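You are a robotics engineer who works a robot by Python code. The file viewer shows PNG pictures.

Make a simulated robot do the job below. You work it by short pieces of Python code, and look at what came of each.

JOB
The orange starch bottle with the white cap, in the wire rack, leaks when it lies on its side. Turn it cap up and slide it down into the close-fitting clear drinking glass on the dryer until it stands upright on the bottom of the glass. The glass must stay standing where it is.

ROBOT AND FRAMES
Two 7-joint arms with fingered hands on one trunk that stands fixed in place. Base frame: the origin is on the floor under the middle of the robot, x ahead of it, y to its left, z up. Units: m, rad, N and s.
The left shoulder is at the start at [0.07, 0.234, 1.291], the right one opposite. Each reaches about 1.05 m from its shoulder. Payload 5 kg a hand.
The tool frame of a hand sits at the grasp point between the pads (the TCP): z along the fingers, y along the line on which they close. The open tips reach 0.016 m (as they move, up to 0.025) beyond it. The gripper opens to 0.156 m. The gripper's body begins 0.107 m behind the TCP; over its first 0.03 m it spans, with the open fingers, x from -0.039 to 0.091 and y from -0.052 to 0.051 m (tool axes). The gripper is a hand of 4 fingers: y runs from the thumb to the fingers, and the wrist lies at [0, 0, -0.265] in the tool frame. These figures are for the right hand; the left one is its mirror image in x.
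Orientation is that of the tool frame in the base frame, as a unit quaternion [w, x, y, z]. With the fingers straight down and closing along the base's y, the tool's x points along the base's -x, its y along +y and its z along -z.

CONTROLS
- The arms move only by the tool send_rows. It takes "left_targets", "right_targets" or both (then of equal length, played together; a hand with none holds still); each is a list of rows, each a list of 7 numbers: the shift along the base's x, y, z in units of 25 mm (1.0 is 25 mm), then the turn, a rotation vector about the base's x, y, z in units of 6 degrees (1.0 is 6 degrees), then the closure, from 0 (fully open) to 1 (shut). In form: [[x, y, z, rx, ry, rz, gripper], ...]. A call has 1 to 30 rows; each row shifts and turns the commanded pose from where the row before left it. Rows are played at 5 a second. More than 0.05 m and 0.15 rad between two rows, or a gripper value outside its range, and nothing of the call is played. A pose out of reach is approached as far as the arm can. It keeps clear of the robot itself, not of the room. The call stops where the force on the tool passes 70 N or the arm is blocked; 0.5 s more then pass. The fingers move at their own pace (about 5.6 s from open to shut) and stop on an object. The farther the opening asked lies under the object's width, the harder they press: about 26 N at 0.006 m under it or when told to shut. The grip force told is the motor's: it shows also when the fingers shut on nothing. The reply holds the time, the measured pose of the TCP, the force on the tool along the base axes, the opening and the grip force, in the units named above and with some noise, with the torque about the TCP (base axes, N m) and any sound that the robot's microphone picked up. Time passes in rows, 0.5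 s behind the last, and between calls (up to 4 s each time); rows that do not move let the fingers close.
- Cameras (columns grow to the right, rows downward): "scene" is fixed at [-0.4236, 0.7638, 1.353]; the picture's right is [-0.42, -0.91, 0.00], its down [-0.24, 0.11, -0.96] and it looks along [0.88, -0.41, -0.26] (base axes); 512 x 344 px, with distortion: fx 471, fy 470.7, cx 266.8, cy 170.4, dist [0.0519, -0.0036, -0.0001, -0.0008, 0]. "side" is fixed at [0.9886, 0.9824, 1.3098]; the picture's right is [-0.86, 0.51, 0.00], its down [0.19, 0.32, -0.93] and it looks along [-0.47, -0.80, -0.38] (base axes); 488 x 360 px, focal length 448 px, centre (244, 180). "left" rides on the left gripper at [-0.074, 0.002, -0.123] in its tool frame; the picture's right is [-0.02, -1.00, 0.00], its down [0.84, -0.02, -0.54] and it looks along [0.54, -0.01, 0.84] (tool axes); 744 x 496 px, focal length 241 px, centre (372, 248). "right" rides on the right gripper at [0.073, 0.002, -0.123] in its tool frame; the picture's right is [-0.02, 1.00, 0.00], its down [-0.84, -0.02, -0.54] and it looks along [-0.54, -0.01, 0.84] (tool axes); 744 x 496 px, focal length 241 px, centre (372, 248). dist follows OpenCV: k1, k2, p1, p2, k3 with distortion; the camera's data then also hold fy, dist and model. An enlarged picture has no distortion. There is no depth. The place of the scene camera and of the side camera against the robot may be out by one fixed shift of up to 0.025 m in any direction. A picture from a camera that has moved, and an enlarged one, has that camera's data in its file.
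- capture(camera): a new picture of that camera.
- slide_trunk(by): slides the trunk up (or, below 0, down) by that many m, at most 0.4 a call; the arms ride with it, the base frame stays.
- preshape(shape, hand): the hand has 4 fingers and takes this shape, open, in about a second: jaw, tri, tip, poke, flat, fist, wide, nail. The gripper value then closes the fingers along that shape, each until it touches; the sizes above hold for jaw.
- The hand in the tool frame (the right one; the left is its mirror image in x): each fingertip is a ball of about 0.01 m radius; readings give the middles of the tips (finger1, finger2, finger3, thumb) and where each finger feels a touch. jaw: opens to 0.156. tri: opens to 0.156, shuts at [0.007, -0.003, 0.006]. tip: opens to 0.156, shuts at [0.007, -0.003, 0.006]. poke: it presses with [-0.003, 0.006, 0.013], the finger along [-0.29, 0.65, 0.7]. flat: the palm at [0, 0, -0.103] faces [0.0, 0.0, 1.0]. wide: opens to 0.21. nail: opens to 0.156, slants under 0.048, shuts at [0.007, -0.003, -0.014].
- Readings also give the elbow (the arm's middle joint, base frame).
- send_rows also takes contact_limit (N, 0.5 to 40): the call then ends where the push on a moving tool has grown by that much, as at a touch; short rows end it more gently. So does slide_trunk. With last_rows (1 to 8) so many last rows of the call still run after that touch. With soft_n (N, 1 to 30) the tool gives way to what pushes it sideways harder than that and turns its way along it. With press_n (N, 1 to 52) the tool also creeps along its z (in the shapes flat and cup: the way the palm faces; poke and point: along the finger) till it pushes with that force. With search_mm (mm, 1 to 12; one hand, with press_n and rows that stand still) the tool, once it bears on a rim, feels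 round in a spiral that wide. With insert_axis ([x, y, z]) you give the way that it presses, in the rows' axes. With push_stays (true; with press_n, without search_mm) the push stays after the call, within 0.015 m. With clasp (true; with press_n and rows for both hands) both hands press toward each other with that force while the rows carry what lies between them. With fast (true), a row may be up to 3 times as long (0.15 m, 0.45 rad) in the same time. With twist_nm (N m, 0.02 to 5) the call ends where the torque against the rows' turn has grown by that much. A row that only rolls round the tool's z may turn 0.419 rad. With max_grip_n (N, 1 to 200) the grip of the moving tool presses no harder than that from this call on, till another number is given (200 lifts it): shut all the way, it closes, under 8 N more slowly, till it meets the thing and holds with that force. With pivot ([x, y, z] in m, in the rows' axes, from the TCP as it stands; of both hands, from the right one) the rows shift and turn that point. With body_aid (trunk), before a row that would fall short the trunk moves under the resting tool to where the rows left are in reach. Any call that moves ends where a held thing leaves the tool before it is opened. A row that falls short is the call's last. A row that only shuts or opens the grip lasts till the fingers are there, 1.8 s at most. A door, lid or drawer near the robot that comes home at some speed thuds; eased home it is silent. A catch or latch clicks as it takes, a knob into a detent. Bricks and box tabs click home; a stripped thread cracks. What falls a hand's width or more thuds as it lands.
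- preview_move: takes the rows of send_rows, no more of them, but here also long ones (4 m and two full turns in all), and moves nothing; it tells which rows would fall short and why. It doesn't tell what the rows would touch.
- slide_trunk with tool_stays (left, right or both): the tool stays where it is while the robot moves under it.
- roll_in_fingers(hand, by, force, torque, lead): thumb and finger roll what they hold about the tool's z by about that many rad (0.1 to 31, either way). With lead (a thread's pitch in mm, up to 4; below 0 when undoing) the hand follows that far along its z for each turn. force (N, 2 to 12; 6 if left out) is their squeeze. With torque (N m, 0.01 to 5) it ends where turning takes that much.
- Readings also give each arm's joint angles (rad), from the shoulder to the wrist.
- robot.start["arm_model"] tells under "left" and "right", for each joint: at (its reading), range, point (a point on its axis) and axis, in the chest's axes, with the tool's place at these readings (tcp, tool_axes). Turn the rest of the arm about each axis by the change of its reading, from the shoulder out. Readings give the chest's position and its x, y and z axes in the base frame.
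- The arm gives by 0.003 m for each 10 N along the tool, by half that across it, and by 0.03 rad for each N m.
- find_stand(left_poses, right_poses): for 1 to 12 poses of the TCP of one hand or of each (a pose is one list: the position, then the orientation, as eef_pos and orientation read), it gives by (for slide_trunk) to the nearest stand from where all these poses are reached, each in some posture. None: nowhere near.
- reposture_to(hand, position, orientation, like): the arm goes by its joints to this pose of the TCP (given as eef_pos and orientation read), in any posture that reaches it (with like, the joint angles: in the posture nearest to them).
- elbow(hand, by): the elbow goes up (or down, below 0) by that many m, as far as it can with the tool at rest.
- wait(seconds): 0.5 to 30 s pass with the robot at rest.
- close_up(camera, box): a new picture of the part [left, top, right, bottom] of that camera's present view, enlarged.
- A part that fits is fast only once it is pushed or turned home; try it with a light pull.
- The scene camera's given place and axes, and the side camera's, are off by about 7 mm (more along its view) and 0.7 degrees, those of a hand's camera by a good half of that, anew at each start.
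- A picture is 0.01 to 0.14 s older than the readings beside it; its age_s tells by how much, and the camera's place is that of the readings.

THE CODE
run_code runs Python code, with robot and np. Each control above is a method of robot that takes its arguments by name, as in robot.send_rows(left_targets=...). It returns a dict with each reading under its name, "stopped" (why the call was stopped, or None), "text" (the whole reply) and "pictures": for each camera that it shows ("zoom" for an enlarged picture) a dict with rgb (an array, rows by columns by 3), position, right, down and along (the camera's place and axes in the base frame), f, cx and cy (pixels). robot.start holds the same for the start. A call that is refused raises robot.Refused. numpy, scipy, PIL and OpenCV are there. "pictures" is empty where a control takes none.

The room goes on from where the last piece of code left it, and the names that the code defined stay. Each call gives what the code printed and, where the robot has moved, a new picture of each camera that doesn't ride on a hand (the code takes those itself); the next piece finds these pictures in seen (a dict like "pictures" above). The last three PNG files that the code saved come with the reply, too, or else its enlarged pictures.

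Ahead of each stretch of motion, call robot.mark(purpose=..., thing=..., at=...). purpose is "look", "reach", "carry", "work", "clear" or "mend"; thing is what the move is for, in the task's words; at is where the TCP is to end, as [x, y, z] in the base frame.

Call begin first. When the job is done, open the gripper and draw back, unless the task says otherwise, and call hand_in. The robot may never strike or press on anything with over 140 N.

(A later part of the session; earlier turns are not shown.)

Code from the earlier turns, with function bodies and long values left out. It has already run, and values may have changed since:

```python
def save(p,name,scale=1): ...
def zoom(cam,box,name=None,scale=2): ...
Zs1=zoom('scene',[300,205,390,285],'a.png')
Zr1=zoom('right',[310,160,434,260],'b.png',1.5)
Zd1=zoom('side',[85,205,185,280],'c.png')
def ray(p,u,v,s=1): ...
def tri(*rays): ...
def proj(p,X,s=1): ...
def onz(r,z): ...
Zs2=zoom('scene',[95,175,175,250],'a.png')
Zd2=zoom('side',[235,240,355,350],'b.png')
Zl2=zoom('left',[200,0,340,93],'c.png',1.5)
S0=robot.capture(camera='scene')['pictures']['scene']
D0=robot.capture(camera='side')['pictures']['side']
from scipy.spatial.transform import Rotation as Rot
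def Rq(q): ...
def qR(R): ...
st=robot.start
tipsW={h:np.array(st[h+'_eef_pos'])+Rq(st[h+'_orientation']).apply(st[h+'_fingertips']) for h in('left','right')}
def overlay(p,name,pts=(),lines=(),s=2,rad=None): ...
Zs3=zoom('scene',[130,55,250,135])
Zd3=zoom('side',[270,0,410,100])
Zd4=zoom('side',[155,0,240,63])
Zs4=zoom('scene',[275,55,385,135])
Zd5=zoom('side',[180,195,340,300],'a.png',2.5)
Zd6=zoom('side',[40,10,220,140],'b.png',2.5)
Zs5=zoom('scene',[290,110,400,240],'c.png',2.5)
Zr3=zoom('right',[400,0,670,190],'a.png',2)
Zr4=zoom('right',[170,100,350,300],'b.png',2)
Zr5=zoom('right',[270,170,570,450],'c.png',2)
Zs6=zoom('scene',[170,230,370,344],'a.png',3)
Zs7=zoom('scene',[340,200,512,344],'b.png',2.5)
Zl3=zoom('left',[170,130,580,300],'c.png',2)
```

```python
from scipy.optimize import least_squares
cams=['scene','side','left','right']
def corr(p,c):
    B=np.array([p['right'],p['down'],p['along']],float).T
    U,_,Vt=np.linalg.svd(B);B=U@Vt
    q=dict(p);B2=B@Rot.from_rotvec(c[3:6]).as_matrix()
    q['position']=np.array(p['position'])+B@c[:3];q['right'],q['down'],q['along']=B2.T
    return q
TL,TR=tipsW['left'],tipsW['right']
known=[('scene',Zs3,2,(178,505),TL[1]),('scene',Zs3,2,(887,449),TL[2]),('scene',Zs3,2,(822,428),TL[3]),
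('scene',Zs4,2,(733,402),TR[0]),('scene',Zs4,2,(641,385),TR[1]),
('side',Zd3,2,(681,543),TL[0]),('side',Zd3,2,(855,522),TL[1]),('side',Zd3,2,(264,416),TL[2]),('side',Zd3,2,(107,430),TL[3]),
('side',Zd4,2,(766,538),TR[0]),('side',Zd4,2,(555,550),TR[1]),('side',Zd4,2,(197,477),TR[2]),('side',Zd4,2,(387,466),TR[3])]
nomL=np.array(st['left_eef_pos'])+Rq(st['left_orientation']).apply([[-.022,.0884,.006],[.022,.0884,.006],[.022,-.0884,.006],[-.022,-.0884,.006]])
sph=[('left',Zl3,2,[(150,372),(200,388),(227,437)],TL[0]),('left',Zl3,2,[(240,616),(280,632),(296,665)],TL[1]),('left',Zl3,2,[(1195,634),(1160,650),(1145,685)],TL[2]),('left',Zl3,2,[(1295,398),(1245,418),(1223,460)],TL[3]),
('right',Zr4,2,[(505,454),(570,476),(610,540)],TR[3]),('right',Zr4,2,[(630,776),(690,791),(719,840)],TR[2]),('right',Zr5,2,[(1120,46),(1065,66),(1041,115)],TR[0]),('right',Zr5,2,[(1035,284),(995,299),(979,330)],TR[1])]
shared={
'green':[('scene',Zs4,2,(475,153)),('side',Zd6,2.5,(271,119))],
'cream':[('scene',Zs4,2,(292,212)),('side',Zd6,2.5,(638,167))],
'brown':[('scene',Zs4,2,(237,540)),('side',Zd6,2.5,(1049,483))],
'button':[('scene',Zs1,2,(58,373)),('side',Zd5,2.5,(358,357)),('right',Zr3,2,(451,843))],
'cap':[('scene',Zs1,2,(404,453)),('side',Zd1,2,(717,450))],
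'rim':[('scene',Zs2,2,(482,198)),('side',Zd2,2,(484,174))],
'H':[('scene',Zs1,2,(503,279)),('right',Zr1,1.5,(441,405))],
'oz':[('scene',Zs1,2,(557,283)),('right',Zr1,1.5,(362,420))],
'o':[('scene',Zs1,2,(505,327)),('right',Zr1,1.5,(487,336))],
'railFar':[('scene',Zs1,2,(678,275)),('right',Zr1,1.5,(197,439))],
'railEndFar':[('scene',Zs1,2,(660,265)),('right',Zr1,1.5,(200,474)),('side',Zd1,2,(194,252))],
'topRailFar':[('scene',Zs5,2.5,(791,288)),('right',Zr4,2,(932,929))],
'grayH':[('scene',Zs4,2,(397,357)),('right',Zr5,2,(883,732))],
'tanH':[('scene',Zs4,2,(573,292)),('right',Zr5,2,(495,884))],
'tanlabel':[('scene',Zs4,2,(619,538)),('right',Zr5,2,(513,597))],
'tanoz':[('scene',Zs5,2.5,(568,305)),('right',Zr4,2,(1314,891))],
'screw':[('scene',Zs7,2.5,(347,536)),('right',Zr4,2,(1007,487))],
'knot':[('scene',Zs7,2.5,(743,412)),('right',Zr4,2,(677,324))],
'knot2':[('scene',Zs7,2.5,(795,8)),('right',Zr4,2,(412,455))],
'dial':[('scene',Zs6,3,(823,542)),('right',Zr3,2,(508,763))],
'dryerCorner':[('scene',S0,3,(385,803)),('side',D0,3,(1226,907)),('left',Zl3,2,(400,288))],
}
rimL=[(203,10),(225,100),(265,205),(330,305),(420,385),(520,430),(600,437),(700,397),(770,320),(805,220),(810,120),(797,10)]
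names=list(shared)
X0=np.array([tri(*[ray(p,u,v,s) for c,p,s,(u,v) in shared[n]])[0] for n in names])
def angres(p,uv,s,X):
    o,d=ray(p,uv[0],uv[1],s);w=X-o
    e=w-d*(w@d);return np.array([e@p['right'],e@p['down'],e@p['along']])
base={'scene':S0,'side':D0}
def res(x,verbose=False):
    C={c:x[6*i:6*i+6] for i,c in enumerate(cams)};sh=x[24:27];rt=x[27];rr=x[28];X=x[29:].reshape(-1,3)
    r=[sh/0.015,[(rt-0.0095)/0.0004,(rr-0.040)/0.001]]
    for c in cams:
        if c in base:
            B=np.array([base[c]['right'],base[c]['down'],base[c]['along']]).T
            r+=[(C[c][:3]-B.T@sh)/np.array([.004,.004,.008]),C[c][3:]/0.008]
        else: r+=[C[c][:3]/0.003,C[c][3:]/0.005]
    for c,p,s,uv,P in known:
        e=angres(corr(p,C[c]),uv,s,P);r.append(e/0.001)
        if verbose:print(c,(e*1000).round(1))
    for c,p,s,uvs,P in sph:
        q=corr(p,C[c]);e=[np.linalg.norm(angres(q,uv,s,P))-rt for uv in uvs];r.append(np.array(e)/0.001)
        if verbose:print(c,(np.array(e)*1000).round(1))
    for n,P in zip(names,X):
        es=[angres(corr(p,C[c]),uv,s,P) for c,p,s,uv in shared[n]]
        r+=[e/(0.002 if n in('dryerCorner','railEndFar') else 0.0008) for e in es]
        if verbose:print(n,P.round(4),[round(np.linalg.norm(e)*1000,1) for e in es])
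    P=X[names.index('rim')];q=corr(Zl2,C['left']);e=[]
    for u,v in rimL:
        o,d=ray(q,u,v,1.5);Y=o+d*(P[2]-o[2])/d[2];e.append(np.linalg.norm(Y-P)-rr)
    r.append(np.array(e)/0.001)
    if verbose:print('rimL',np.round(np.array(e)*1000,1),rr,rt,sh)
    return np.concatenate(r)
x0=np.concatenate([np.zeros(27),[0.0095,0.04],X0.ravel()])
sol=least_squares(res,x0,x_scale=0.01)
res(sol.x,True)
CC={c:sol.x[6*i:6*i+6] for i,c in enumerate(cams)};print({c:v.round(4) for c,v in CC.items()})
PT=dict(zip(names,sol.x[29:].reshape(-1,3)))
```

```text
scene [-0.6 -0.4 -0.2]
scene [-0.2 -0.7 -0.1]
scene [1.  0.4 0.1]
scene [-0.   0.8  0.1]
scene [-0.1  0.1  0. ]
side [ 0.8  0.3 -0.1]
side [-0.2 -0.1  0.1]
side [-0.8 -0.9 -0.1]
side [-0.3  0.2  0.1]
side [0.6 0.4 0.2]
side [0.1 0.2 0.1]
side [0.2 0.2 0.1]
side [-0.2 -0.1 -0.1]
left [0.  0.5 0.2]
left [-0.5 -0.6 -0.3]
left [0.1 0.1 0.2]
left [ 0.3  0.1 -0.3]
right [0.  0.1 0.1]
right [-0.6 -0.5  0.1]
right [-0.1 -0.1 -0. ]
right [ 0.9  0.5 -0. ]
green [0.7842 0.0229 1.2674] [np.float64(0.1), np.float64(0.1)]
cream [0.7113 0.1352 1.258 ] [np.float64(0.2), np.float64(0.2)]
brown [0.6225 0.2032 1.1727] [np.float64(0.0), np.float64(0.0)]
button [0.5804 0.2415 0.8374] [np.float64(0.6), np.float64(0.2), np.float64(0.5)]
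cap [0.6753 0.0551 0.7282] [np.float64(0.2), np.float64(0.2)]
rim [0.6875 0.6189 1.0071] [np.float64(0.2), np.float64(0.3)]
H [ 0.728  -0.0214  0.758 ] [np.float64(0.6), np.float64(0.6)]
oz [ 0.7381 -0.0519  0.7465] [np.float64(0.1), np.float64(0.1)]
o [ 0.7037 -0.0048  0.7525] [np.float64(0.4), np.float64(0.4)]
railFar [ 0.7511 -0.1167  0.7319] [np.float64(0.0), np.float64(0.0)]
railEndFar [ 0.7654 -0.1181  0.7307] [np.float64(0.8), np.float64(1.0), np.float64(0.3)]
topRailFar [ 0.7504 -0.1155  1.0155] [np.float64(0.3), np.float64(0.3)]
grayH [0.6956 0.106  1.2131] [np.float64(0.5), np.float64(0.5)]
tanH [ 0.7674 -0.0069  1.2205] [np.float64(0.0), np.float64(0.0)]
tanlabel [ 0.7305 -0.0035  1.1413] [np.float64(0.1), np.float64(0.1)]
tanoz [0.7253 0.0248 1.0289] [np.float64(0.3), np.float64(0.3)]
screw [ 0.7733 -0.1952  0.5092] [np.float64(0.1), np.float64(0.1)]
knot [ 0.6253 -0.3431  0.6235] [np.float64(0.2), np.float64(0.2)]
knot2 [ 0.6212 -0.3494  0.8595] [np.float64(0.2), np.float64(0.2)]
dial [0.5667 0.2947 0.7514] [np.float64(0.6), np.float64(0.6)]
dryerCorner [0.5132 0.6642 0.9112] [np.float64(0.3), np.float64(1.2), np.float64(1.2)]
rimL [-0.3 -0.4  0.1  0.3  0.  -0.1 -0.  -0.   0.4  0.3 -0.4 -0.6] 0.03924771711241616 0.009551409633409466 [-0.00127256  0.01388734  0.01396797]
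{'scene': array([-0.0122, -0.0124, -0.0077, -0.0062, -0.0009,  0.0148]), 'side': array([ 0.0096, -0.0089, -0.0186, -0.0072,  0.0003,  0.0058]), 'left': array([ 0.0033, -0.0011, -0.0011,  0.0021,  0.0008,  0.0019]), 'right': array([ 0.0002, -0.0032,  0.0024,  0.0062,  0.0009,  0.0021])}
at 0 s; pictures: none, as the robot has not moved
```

```python
def cs(p):return corr(p,CC['scene'])
def cd(p):return corr(p,CC['side'])
def cl(p):return corr(p,CC['left'])
def cr(p):return corr(p,CC['right'])
near=onz(ray(cr(Zr3),577,132,2),0.732);print(near)
O=PT['railFar'].copy();O[2]=0
A=near-PT['railFar'];A[2]=0;print(np.linalg.norm(A));A/=np.linalg.norm(A);Bv=np.array([A[1],-A[0],0]);Zv=np.array([0,0,1.])
print(A,Bv,np.degrees(np.arctan2(A[1],A[0])))
def toR(X):X=np.array(X)-O;return np.stack([X@A,X@Bv,X@Zv],-1).round(4)
def toW(a,b,z):return O+a*A+b*Bv+z*Zv
for n,P in PT.items():print(n,toR(P))
print('back rail',toR(onz(ray(cs(Zs6),182,708,3),.732)),toR(onz(ray(cs(Zs6),757,88,3),.732)))
def onb(r,b):
    o,d=r;return toR(o+d*(b-(o-O)@Bv)/(d@Bv))
def ona(r,a):
    o,d=r;return toR(o+d*(a-(o-O)@A)/(d@A))
print('front rail side view',onb(ray(cd(Zd1),800,314,2),0),onb(ray(cd(Zd1),850,425,2),0),onb(ray(cd(Zd5),600,465,2.5),0),onb(ray(cd(Zd5),150,490,2.5),0))
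print('top shelf front wires',onb(ray(cr(Zr1),560,410,1.5),0),onb(ray(cr(Zr1),560,343,1.5),0))
print('iron nose',toR(onz(ray(cr(Zr3),187,725,2),.745)),toR(onz(ray(cr(Zr3),390,915,2),.745)),toR(onz(ray(cr(Zr3),520,950,2),.745)))
print('iron handle foot',toR(onz(ray(cs(Zs6),1060,490,3),.75)))
print('red',toR(tri(ray(cd(Zd1),304,217,2),ray(cs(Zs5),277,655,2.5))[0]))
for uv in[(380,200),(560,200),(775,200),(1020,200),(975,200),(1065,200)]:print('bal',ona(ray(cs(Zs7),*uv,2.5),-0.072))
print('shoulders',toR([.07,.234,1.29]),toR([.07,-.234,1.29]),toR([0,0,0]),toR(st['right_eef_pos']),toR(st['left_eef_pos']),toR(st['right_elbow']))
```

```text
[0.3554 0.278  0.732 ]
0.5588734398914577
[-0.70795847  0.70625406  0.        ] [0.70625406 0.70795847 0.        ] 135.06905305966873
green [0.0751 0.1222 1.2674]
cream [0.2061 0.1503 1.258 ]
brown [0.317  0.1357 1.1727]
button [0.3738 0.1331 0.8374]
cap [0.175  0.0681 0.7282]
rim [0.5646 0.4759 1.0071]
H [0.0837 0.0512 0.758 ]
oz [0.055  0.0367 0.7465]
o [0.1126 0.0457 0.7525]
railFar [0.     0.     0.7319]
railEndFar [-0.0111  0.0091  0.7307]
topRailFar [1.3000e-03 4.0000e-04 1.0155e+00]
grayH [0.1965 0.1185 1.2131]
tanH [0.066  0.0893 1.2205]
tanlabel [0.0945 0.0656 1.1413]
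tanoz [0.1181 0.082  1.0289]
screw [-0.0712 -0.0399  0.5092]
knot [-0.0708 -0.2492  0.6235]
knot2 [-0.0724 -0.2565  0.8595]
dial [0.4211 0.1611 0.7514]
dryerCorner [0.7199 0.3849 0.9112]
back rail [0.5544 0.3332 0.732 ] [0.0064 0.3325 0.732 ]
front rail side view [ 0.1696 -0.      0.7299] [ 0.1819 -0.      0.6963] [0.4165 0.     0.7291] [0.2579 0.     0.6965]
top shelf front wires [0.1976 0.     1.0157] [ 0.1977 -0.      0.9817]
iron nose [0.3339 0.0486 0.745 ] [0.3472 0.1832 0.745 ] [0.3805 0.2429 0.745 ]
iron handle foot [0.3593 0.0946 0.75  ]
red [0.1507 0.2069 0.8639]
bal [-0.072  -0.0481  0.7227]
bal [-0.072  -0.145   0.7354]
bal [-0.072  -0.2554  0.75  ]
bal [-0.072  -0.3745  0.7657]
bal [-0.072  -0.3531  0.7628]
bal [-0.072  -0.3956  0.7684]
shoulders [ 0.7298 -0.2327  1.29  ] [ 0.3993 -0.564   1.29  ] [ 0.6141 -0.4478  0.    ] [ 0.2525 -0.0554  1.2244] [0.5864 0.2914 1.2328] [ 0.0837 -0.4123  1.3062]
at 0 s; pictures: none, as the robot has not moved
```

```python
def rayaxis(r,P,u):
    o,d=r;n=np.cross(d,u);n/=np.linalg.norm(n);dist=(o-P)@n
    M=np.array([d,-u,n]).T;t=np.linalg.solve(M,P-o);return dist,t[1]
sil=[(cr(Zr1),1.5,[(335,405),(370,373),(410,339),(445,309),(480,277),(612,380),(590,400)]),
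(cs(Zs1),2,[(412,286),(430,260),(445,239),(520,424),(545,384),(570,342)]),
(cd(Zd1),2,[(420,280),(480,290),(540,300),(490,526)])]
capsil=[(cd(Zd1),2,[(670,376),(710,383),(640,503),(680,511)]),(cr(Zr1),1.5,[(597,224),(618,205)])]
def f(x,v=False):
    P=toW(0.175,x[0],x[1]);u=-A+x[2]*Bv+x[3]*Zv;u/=np.linalg.norm(u);r=[]
    for S,rad in((sil,x[4]),(capsil,x[5])):
      for p,s,uvs in S:
        for uv in uvs:
            d,t=rayaxis(ray(p,*uv,s),P,u);r.append(abs(d)-rad)
            if v:print(uv,round(d,4),round(t,4))
    r+=[x[0]-0.0681,x[1]-0.7282]
    return np.array(r)
s=least_squares(f,[.068,.728,0,0,.03,.016],x_scale=0.01);print(s.x.round(4));f(s.x,True)
bP=toW(0.175,s.x[0],s.x[1]);bU=-A+s.x[2]*Bv+s.x[3]*Zv;bU/=np.linalg.norm(bU)
def circ(C,u,r,n=48):
    e1=np.cross(u,[0.3,0.1,0.9]);e1/=np.linalg.norm(e1);e2=np.cross(u,e1);t=np.linspace(0,2*np.pi,n)
    return C+r*(np.outer(np.cos(t),e1)+np.outer(np.sin(t),e2))
prof=[(0,s.x[5]),(0.021,s.x[5]),(0.044,s.x[4]),(0.135,s.x[4]),(0.142,s.x[4]-0.005)]
Ls=[circ(bP+t*bU,bU,r) for t,r in prof]
overlay(cs(Zs1),'a.png',lines=Ls);overlay(cr(Zr1),'b.png',lines=Ls,s=1.5);overlay(cd(Zd1),'c.png',lines=Ls)
```

```text
[ 0.0695  0.7286 -0.069   0.0121  0.0299  0.0165]
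(335, 405) 0.0304 0.1345
(370, 373) 0.0305 0.1155
(410, 339) 0.0299 0.0949
(445, 309) 0.0295 0.0772
(480, 277) 0.0296 0.0593
(612, 380) -0.0298 0.0464
(590, 400) -0.0302 0.0576
(412, 286) -0.0298 0.1027
(430, 260) -0.03 0.1276
(445, 239) -0.03 0.1485
(520, 424) 0.0298 0.0623
(545, 384) 0.03 0.0977
(570, 342) 0.0298 0.1359
(420, 280) 0.0297 0.095
(480, 290) 0.0299 0.0768
(540, 300) 0.0302 0.0587
(490, 526) -0.03 0.0582
(670, 376) 0.0168 0.017
(710, 383) 0.0169 0.0053
(640, 503) -0.0168 0.0175
(680, 511) -0.0168 0.0058
(597, 224) 0.0159 0.0142
(618, 205) 0.016 0.0042
at 0 s; pictures: a.png, b.png, c.png
```

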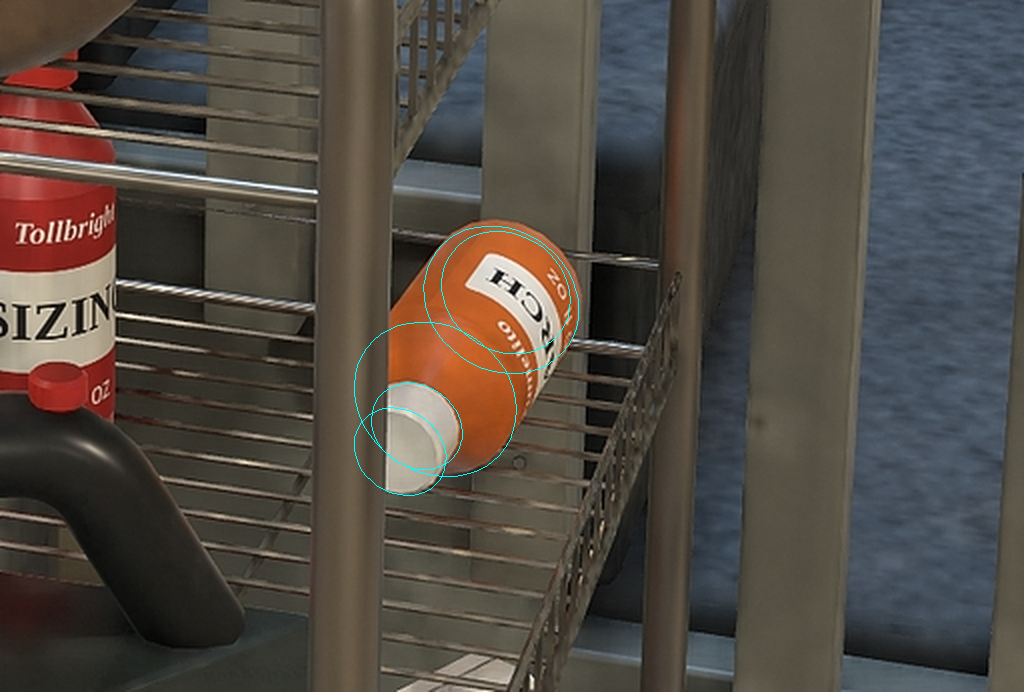

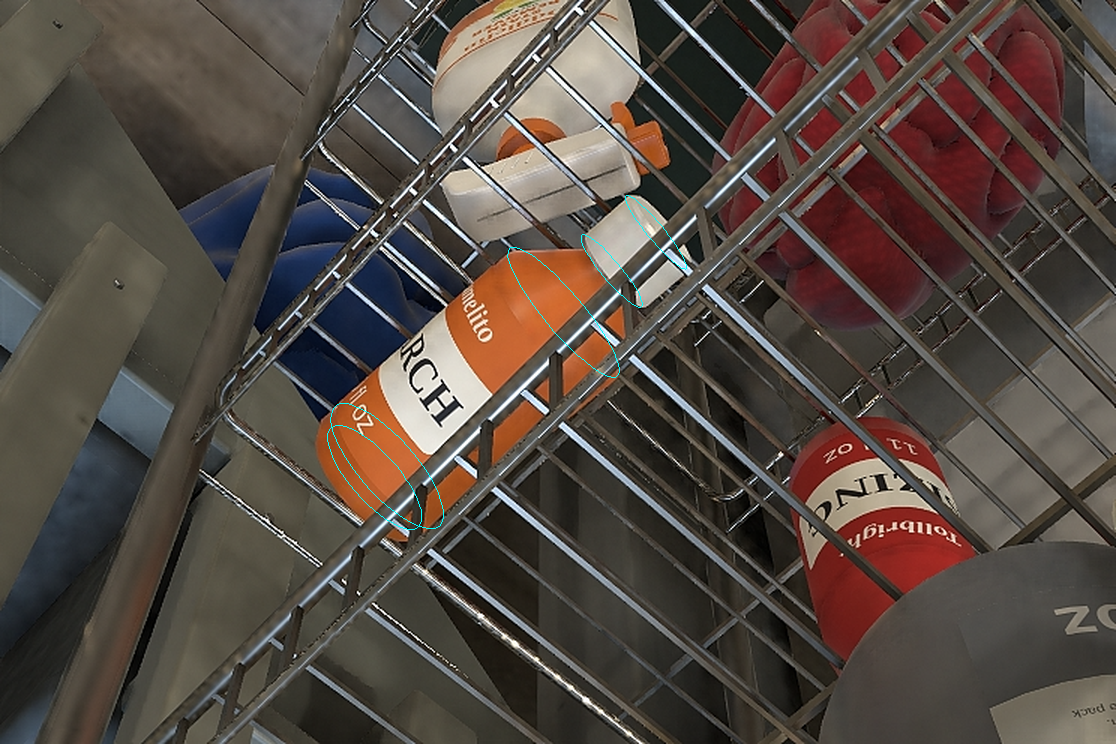

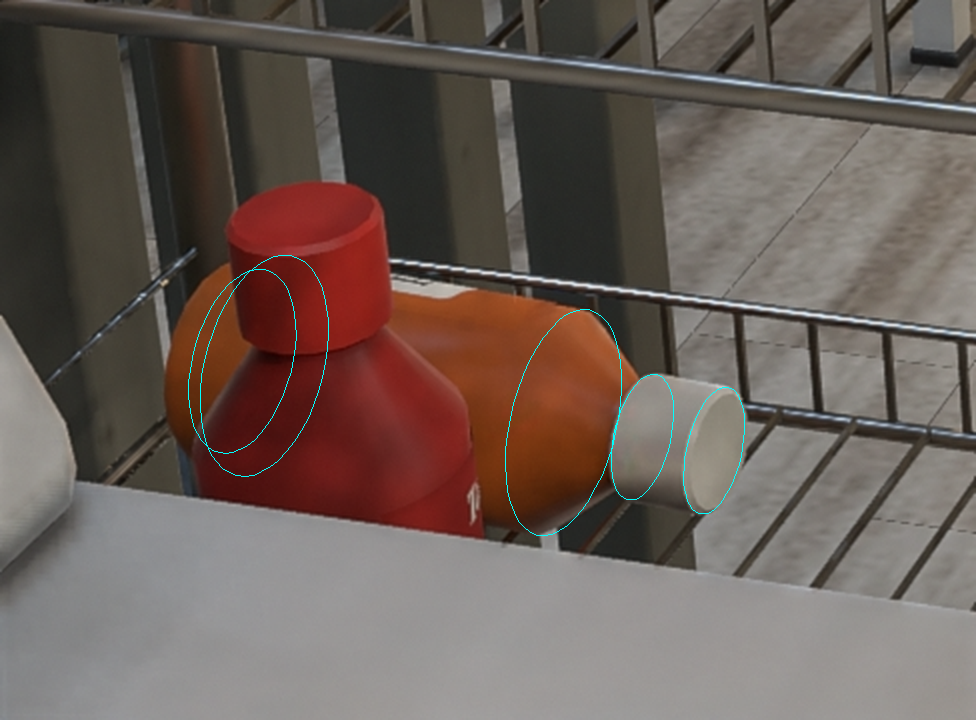

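```python
AM=st['arm_model']
def fk(h,q,cz=1.2904):
    m=AM[h];R=np.eye(3);t=np.zeros(3);pts=[];axs=[]
    for i in range(7):
        p=np.array(m['point'][i]);a=np.array(m['axis'][i]);a=a/np.linalg.norm(a)
        pts.append(R@p+t);axs.append(R@a)
        Ri=Rot.from_rotvec(a*(q[i]-m['at'][i])).as_matrix()
        t=t+R@(p-Ri@p);R=R@Ri
    off=np.array([0,0,cz])
    return R@np.array(m['tcp'])+t+off,R@np.array(m['tool_axes']).T,np.array(pts)+off,np.array(axs)
def ik(h,P,Rm,q0,cz=1.2904,w=1e-3):
    rg=np.array(AM[h]['range'])
    q0=np.clip(q0,rg[:,0]+1e-3,rg[:,1]-1e-3)
    def f(q):
        p,R,_,_=fk(h,q,cz);return np.concatenate([p-P,0.3*Rot.from_matrix(R@Rm.T).as_rotvec(),w*(q-q0)])
    s=least_squares(f,q0,bounds=(rg[:,0],rg[:,1]));return s.x,np.linalg.norm(s.fun[:6])
capdir=-bU.copy();capdir[2]=0;capdir/=np.linalg.norm(capdir)
inw=np.array([capdir[1],-capdir[0],0])
def graspR(phi,sgn=1):
    z=np.sin(phi)*inw-np.cos(phi)*Zv;x=sgn*capdir;return np.array([x,np.cross(z,x),z]).T
Gc=bP+0.032*bU
rng=np.random.default_rng(0)
for sgn in(1,-1):
    Rg=graspR(np.radians(31),sgn);Pg=Gc-0.017*Rg[:,2]
    print('sgn',sgn,Pg,toR(Pg-0.265*Rg[:,2]))
    out=[]
    for k in range(25):
        rg=np.array(AM['left']['range']);q,e=ik('left',Pg,Rg,rng.uniform(rg[:,0],rg[:,1]) if k else np.array(AM['left']['at']))
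        if e<1e-3:out.append((toR(fk('left',q)[2][3]),q.round(2),k))
    for o in sorted(out,key=lambda o:o[0][2]):print(o)
def rows_to(P0,R0,P1,R1,g0,g1=None,n=None):
    d=np.array(P1)-P0;rv=Rot.from_matrix(R1@R0.T).as_rotvec()
    if n is None:n=int(max(1,np.ceil(np.linalg.norm(d)/0.045),np.ceil(np.linalg.norm(rv)/0.14)))
    if g1 is None:g1=g0
    return [list(d/n/0.025)+list(np.degrees(rv)/n/6)+[g0+(g1-g0)*(i+1)/n] for i in range(n)]
PL0=np.array(st['left_eef_pos']);RL0=Rq(st['left_orientation']).as_matrix()
PR0=np.array(st['right_eef_pos']);RR0=Rq(st['right_orientation']).as_matrix()
r=robot.preview_move(right_targets=rows_to(PR0,RR0,[0.28,-0.38,1.24],Rot.from_euler('z',-60,degrees=True).as_matrix()@RR0,0))
print(r)
```

```text
sgn 1 [0.69066537 0.02619512 0.74358681] [ 0.1531 -0.0776  0.9707]
(array([ 0.5507, -0.23  ,  0.9863]), array([ 0.31, -0.32, -0.46,  1.11, -0.65, -1.38,  1.33]), 18)
(array([ 0.5491, -0.2517,  0.9878]), array([ 0.26, -0.4 , -0.13,  1.35,  2.36,  1.34, -2.19]), 10)
(array([ 0.5489, -0.2521,  0.9879]), array([ 0.26, -0.4 , -0.12,  1.35,  2.36,  1.34, -2.2 ]), 23)
(array([ 0.5811, -0.1213,  0.9905]), array([ 0.47, -0.02, -0.58,  1.27,  2.86,  1.52, -1.87]), 1)
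(array([ 0.5403, -0.2529,  0.9933]), array([ 0.29, -0.4 , -0.35,  1.09, -0.77, -1.33,  1.27]), 22)
(array([ 0.5803, -0.0664,  1.0177]), array([ 0.65,  0.12, -1.19,  1.24,  0.11, -1.53,  1.76]), 11)
(array([0.552 , 0.0042, 1.0991]), array([ 0.97,  0.21, -1.36,  1.13, -2.67,  1.44, -1.43]), 7)
(array([0.517 , 0.0204, 1.1681]), array([ 1.23,  0.17, -1.78,  1.08, -2.31,  1.31, -1.26]), 8)
(array([0.4691, 0.    , 1.2429]), array([ 1.49,  0.02, -2.26,  1.05, -1.87,  1.09, -1.14]), 20)
(array([ 4.662e-01, -2.000e-04,  1.261e+00]), array([ 1.56,  0.  , -2.44,  1.39,  1.2 , -1.05,  2.39]), 19)
sgn -1 [0.69066537 0.02619512 0.74358681] [ 0.1531 -0.0776  0.9707]
(array([ 0.5488, -0.252 ,  0.988 ]), array([ 0.26, -0.4 , -0.12,  1.35,  2.36,  1.34,  0.95]), 20)
(array([ 0.581 , -0.1213,  0.9906]), array([ 0.47, -0.02, -0.58,  1.27,  2.86,  1.52,  1.27]), 11)
(array([ 0.581 , -0.1213,  0.9906]), array([ 0.47, -0.02, -0.58,  1.27,  2.86,  1.52,  1.27]), 13)
(array([ 0.581 , -0.1213,  0.9906]), array([ 0.47, -0.02, -0.58,  1.27,  2.86,  1.52,  1.27]), 19)
(array([ 0.5774, -0.0443,  1.0343]), array([ 0.73,  0.16, -1.31,  1.26,  0.23, -1.52, -1.31]), 15)
(array([ 0.5737, -0.0279,  1.0495]), array([ 0.8 ,  0.19, -1.41,  1.27,  0.32, -1.51, -1.25]), 7)
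(array([ 0.5657, -0.0165,  1.0653]), array([ 0.84,  0.19, -1.15,  1.16, -2.86,  1.49,  1.61]), 4)
(array([ 0.5657, -0.0165,  1.0653]), array([ 0.84,  0.19, -1.15,  1.16, -2.86,  1.49,  1.61]), 6)
(array([0.5267, 0.0191, 1.1502]), array([ 1.17,  0.19, -1.67,  1.09, -2.41,  1.35,  1.84]), 14)
(array([0.5076, 0.0196, 1.184 ]), array([ 1.29,  0.15, -1.88,  1.07, -2.22,  1.27,  1.91]), 18)
(array([ 0.4466, -0.0225,  1.2857]), array([ 1.64, -0.09, -2.57,  1.4 ,  1.32, -0.95, -0.71]), 21)
{'stopped': None, 'text': 'right hand would fall short: row 8, 9, 10, 11 (row 8: joint 1, 4 at its end (1 is at the shoulder); short by 0.012 m and 0.017 rad; another posture of the arm reaches the last pose; with body_aid the robot looks for a place from which the rows are in reach)\nright fingertips at the last pose, as now bent (base frame): [[0.345, -0.318, 1.234], [0.367, -0.356, 1.234], [0.217, -0.443, 1.234], [0.195, -0.405, 1.234]]', 'right hand would fall short': 'row 8, 9, 10, 11 (row 8: joint 1, 4 at its end (1 is at the shoulder); short by 0.012 m and 0.017 rad; another posture of the arm reaches the last pose; with body_aid the robot looks for a place from which the rows are in reach)', 'right fingertips at the last pose, as now bent (base frame)': [[0.345, -0.318, 1.234], [0.367, -0.356, 1.234], [0.217, -0.443, 1.234], [0.195, -0.405, 1.234]], 'pictures': {}}
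at 0 s; pictures: scene, side
```

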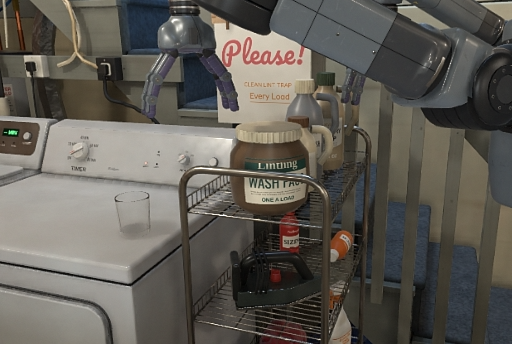

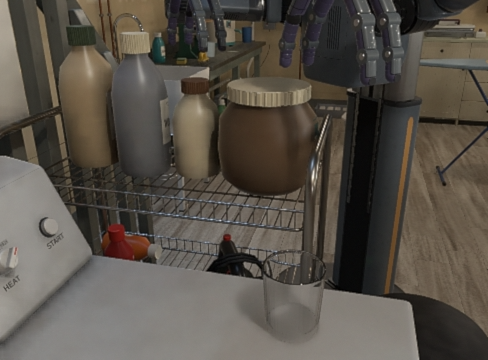

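```python
def upR(yaw,pitch=0):
    z=np.array([np.cos(yaw),np.sin(yaw),0]);x=Zv;return np.array([x,np.cross(z,x),z]).T
rad=np.radians
Gc=bP+0.095*bU
Rg=graspR(rad(30));Pg=Gc-0.017*Rg[:,2]
way=[(PR0,RR0),(toW(0.20,-0.14,1.15),Rot.from_rotvec(0.3*Rot.from_matrix(graspR(rad(40))@RR0.T).as_rotvec()).as_matrix()@RR0),(toW(0.115,-0.13,0.90),graspR(rad(38))),(toW(0.09,-0.06,0.82),graspR(rad(40))),(Pg,Rg),(toW(0.09,0.03,0.81),graspR(rad(38))),(toW(0.13,-0.11,0.83),graspR(rad(50))),
(toW(0.30,-0.12,1.0),upR(rad(75))),(toW(0.42,-0.10,1.24),upR(rad(85))),(np.array([0.43,0.27,1.25]),upR(rad(85)))]
def simpath(h,way,q,cz=1.2904,verbose=True):
    out=[]
    for (P0,R0_),(P1,R1) in zip(way[:-1],way[1:]):
        rv=Rot.from_matrix(R1@R0_.T).as_rotvec();n=int(max(2,np.linalg.norm(P1-P0)/0.02,np.linalg.norm(rv)/0.08))
        for i in range(1,n+1):
            q,e=ik(h,P0+(P1-P0)*i/n,Rot.from_rotvec(rv*i/n).as_matrix()@R0_,q,cz);out.append(q)
        pts=fk(h,q,cz)[2]
        if verbose:print(q.round(2),round(e,4),'elbow',toR(pts[3]).round(2),'wrist',toR(pts[5]).round(2))
    return out
simpath('right',way,np.array(AM['right']['at']))
rows=sum([rows_to(*w0,*w1,0.5,n=3) for w0,w1 in zip(way[:-1],way[1:])],[])
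print(robot.preview_move(right_targets=rows)['text'])
# finger joints of the open left hand
for nm,a_,b_ in(('PIP',(236,217),(830,143)),('DIP',(190,393),(858,375))):
    o,d=ray(cs(Zs3),*a_,2);X=o+d*(0.5199-0.0125-o[0])/d[0];print(nm,RL0.T@(X-PL0))
for uv in[(505,157),(628,162),(510,35),(598,35),(475,115),(646,115),(555,52)]:
    o,d=ray(cs(S0),*uv,3);X=o+d*((0.52 if uv[1]>150 else 0.5417)-o[0])/d[0];print(uv,(RL0.T@(X-PL0)).round(3))
```

```text
[ 1.33  0.89 -1.03  2.29  1.61 -1.73  0.04] 0.0 elbow [ 0.05 -0.57  1.25] wrist [ 0.19 -0.2   1.41]
[ 0.7   1.23 -1.25  2.29  0.72 -0.77  0.5 ] 0.0 elbow [ 0.1  -0.72  1.18] wrist [ 0.13 -0.29  1.11]
[ 0.69  0.97 -1.29  1.97  0.64 -0.68  0.46] 0.0 elbow [ 0.1  -0.65  1.12] wrist [ 0.1  -0.23  1.02]
[ 0.85  0.52 -1.38  1.45  0.83 -0.82  0.3 ] 0.0 elbow [ 0.12 -0.5   1.08] wrist [ 0.09 -0.08  0.97]
[ 0.8   0.7  -1.31  1.72  0.71 -0.77  0.4 ] 0.0 elbow [ 0.11 -0.56  1.09] wrist [ 0.1  -0.13  1.02]
[ 0.37  1.12 -1.16  2.11  0.23 -0.45  0.7 ] 0.0 elbow [ 0.13 -0.72  1.13] wrist [ 0.14 -0.31  1.  ]
[ 0.16  1.18 -0.7   2.23  2.81 -0.46 -0.33] 0.0 elbow [ 0.14 -0.75  1.14] wrist [ 0.17 -0.35  1.  ]
[ 1.4   1.2  -1.38  2.51  2.86 -0.23  0.28] 0.0206 elbow [ 0.07 -0.68  1.27] wrist [ 0.23 -0.28  1.24]
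[ 1.72  0.63 -1.63  2.26  2.86  0.15  0.4 ] 0.0 elbow [ 0.06 -0.48  1.33] wrist [ 0.33 -0.16  1.25]
every row is in reach
right fingertips at the last pose, as now bent (base frame): [[0.518, 0.268, 1.272], [0.518, 0.268, 1.228], [0.345, 0.283, 1.228], [0.345, 0.283, 1.272]]
PIP [ 0.03415625  0.07190863 -0.05962243]
DIP [ 0.03412936  0.0853548  -0.02082353]
(505, 157) [ 0.022  0.044 -0.11 ]
(628, 162) [ 0.022 -0.039 -0.105]
(510, 35) [-0.     0.03  -0.186]
(598, 35) [ 0.    -0.03  -0.187]
(475, 115) [-0.     0.057 -0.136]
(646, 115) [ 0.    -0.061 -0.135]
(555, 52) [-0.     0.    -0.176]
at 0 s; pictures: scene, side
```

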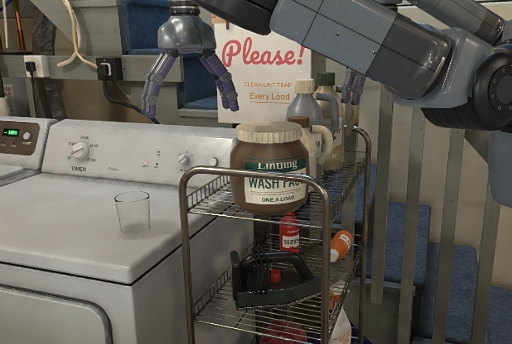

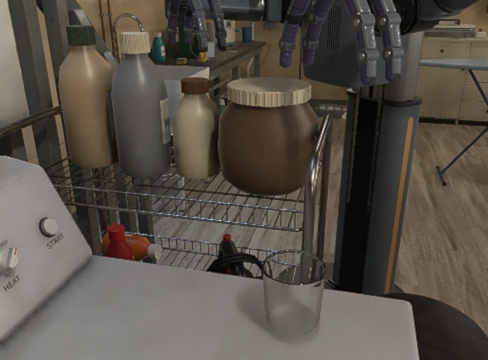

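```python
from scipy.interpolate import PchipInterpolator
cur=dict(st)
cmd={'left':(PL0.copy(),RL0.copy()),'right':(PR0.copy(),RR0.copy())};grip={'left':0.,'right':0.}
def smooth(way,n=None,vmax=0.035,wmax=0.11,ease=True):
    Ps=np.array([w[0] for w in way],float);Rs=[Rot.from_matrix(w[1]) for w in way]
    qs=[Rs[0].as_quat()]
    for R in Rs[1:]:
        q=R.as_quat();qs.append(q if q@qs[-1]>0 else -q)
    ds=[max(np.linalg.norm(Ps[i+1]-Ps[i])/vmax,(Rs[i+1]*Rs[i].inv()).magnitude()/wmax,1e-3) for i in range(len(way)-1)]
    S=np.concatenate([[0],np.cumsum(ds)])
    if n is None:n=int(np.ceil(S[-1]))+(3 if ease else 0)
    k=np.arange(n)+0.5;v=np.minimum(1,np.minimum(k,n-k)/2.5+0.1) if ease else np.ones(n)
    s=np.cumsum(v)/v.sum()*S[-1]
    fp=PchipInterpolator(S,Ps);fq=PchipInterpolator(S,np.array(qs))
    return [(fp(x),Rot.from_quat(fq(x)).as_matrix()) for x in s]
def torows(start,poses,g):
    rows=[];P,R=start
    g=np.broadcast_to(g,len(poses))
    for (P1,R1),gi in zip(poses,g):
        rows.append([float(x) for x in list((P1-P)/0.025)+list(np.degrees(Rot.from_matrix(R1@R.T).as_rotvec())/6)+[gi]]);P,R=P1,R1
    return rows
def meas(h,r=None):
    r=r or cur;return np.array(r[h+'_eef_pos']),Rq(r[h+'_orientation']).as_matrix()
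def go(left=None,right=None,gl=None,gr=None,**kw):
    global cur
    a={}
    for h,ps,g in(('left',left,gl),('right',right,gr)):
        if ps is not None:a[h+'_targets']=torows(cmd[h],ps,grip[h] if g is None else g)
    r=robot.send_rows(**a,**kw);cur=r
    for h,ps in(('left',left),('right',right)):
        if ps is not None:
            grip[h]=a[h+'_targets'][-1][6]
            cmd[h]=(np.array(ps[-1][0]),ps[-1][1]) if not r['stopped'] else meas(h)
    print(r['text']);return r
Rpre=graspR(rad(40))
def slerp(R0_,R1,f):return Rot.from_rotvec(f*Rot.from_matrix(R1@R0_.T).as_rotvec()).as_matrix()@R0_
way=[cmd['right'],(toW(0.21,-0.125,1.15),slerp(RR0,Rpre,0.25)),(toW(0.135,-0.125,0.94),slerp(RR0,Rpre,0.8)),(toW(0.10,-0.055,0.83),Rpre)]
ps=smooth(way);g=np.minimum(0.52,np.linspace(0.05,0.62,len(ps)))
print(len(ps));pv=robot.preview_move(right_targets=torows(cmd['right'],ps,g));print(pv['text'])
if 'every row' in pv['text']:
    robot.mark(purpose='reach',thing='orange starch bottle',at=[float(x) for x in ps[-1][0]])
    r=go(right=ps,gr=g)
    print(toR(r['right_eef_pos']),toR(r['right_elbow']))
    R1=robot.capture(camera='right')['pictures']['right'];overlay(cr(R1),'a.png',lines=Ls,s=2)
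    Zs8=zoom('scene',[300,90,512,290],'b.png',3)
```

```text
17
every row is in reach
right fingertips at the last pose, as now bent (base frame): [[0.681, -0.022, 0.882], [0.71, -0.055, 0.882], [0.61, -0.143, 0.77], [0.581, -0.11, 0.77]]
time: 3.9
left_eef_pos: [0.541, 0.5043, 1.2335]
left_orientation: [0.0, -0.001, 1.0, 0.0]
left_force: [-0.4, -0.4, 0.0]
left_moment: [0.01, -0.01, -0.03]
left_gripper_width: 0.1557
left_grasp_force: 0.1
left_shape: jaw
left_fingertips: [[-0.0222, 0.0889, 0.0059], [0.0216, 0.0882, 0.0058], [0.0219, -0.0882, 0.0053], [-0.0218, -0.0885, 0.0063]]
left_joint angles: [-0.096, 1.97, 0.337, 1.799, 2.012, -1.689, 1.915]
left_elbow: [0.1146, 0.5538, 1.433]
right_eef_pos: [0.6424, -0.0851, 0.8304]
right_orientation: [0.14, 0.385, 0.857, 0.312]
right_force: [0.2, -0.2, 0.1]
right_moment: [-0.02, -0.01, 0.02]
right_gripper_width: 0.0741
right_grasp_force: 0.0
right_shape: jaw
right_fingertips: [[0.022, 0.0472, 0.0062], [-0.0216, 0.047, 0.0064], [-0.0217, -0.0464, 0.0066], [0.0212, -0.0461, 0.0053]]
right_joint angles: [0.866, 0.991, -1.485, 1.986, 0.634, -0.641, 0.562]
right_elbow: [0.2401, -0.5107, 1.1488]
right joints allow a turn about the tool's z of: [3.491, -4.712]
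trunk travel left (down, up): [-0.676, 0.264]
chest position: [-0.0008, 0.0003, 1.2901]
chest axes: [[1.0, -0.0001, -0.0002], [0.0001, 1.0, -0.0001], [0.0002, 0.0001, 1.0]]
[ 0.0992 -0.0544  0.8304] [ 0.0835 -0.6398  1.1488]
at 4 s; pictures: scene, side, a.png, b.png
```

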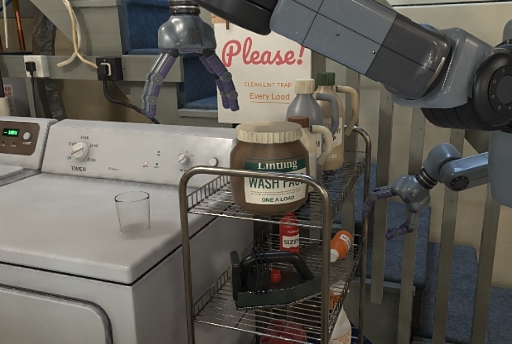

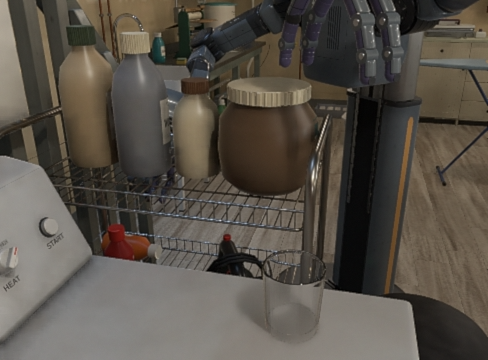

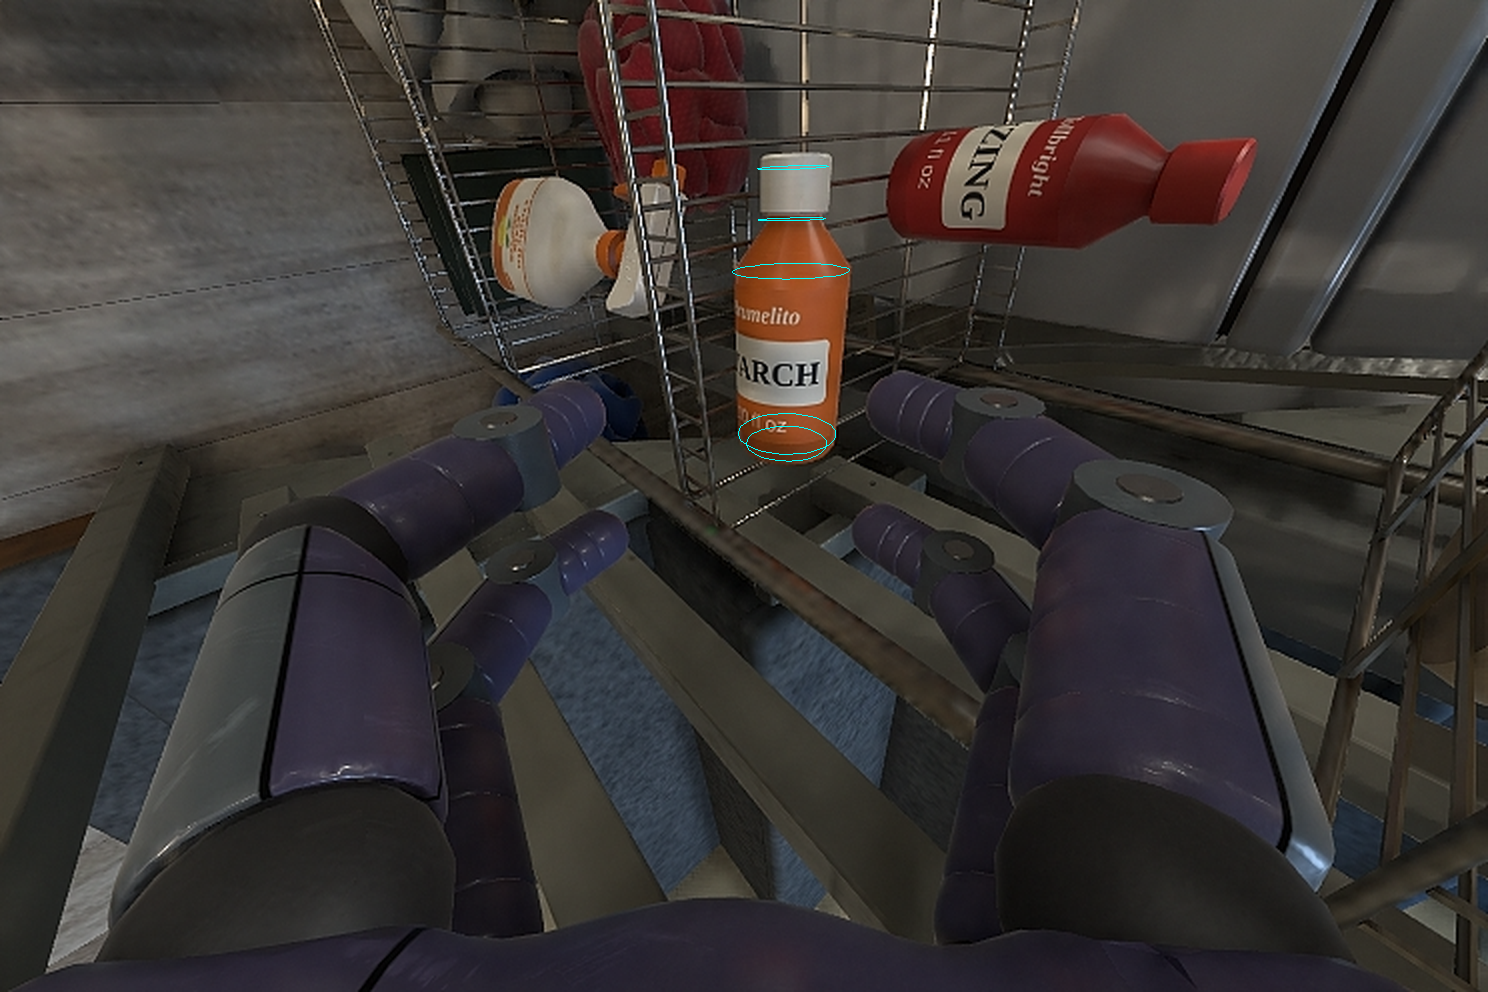

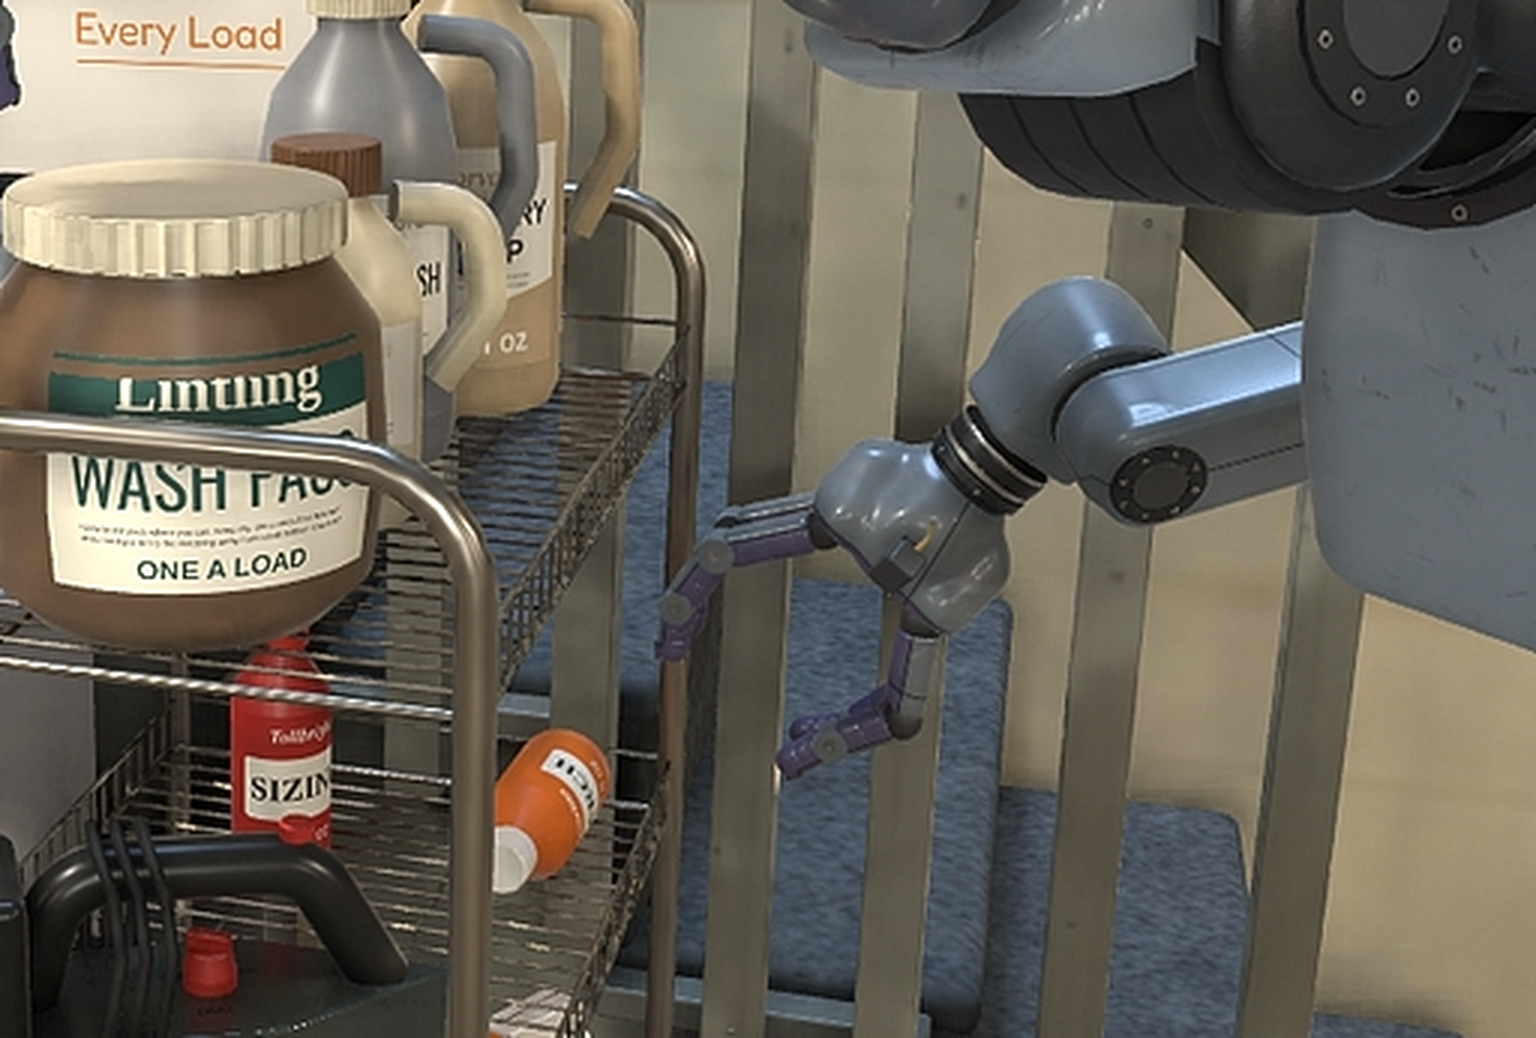

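```python
Zs9=zoom('scene',[355,135,485,245],'a.png',3)
Zr6=zoom('right',[280,60,480,280],'b.png',2)
st1=cur
```

```text
at 4 s; pictures: a.png, b.png
```

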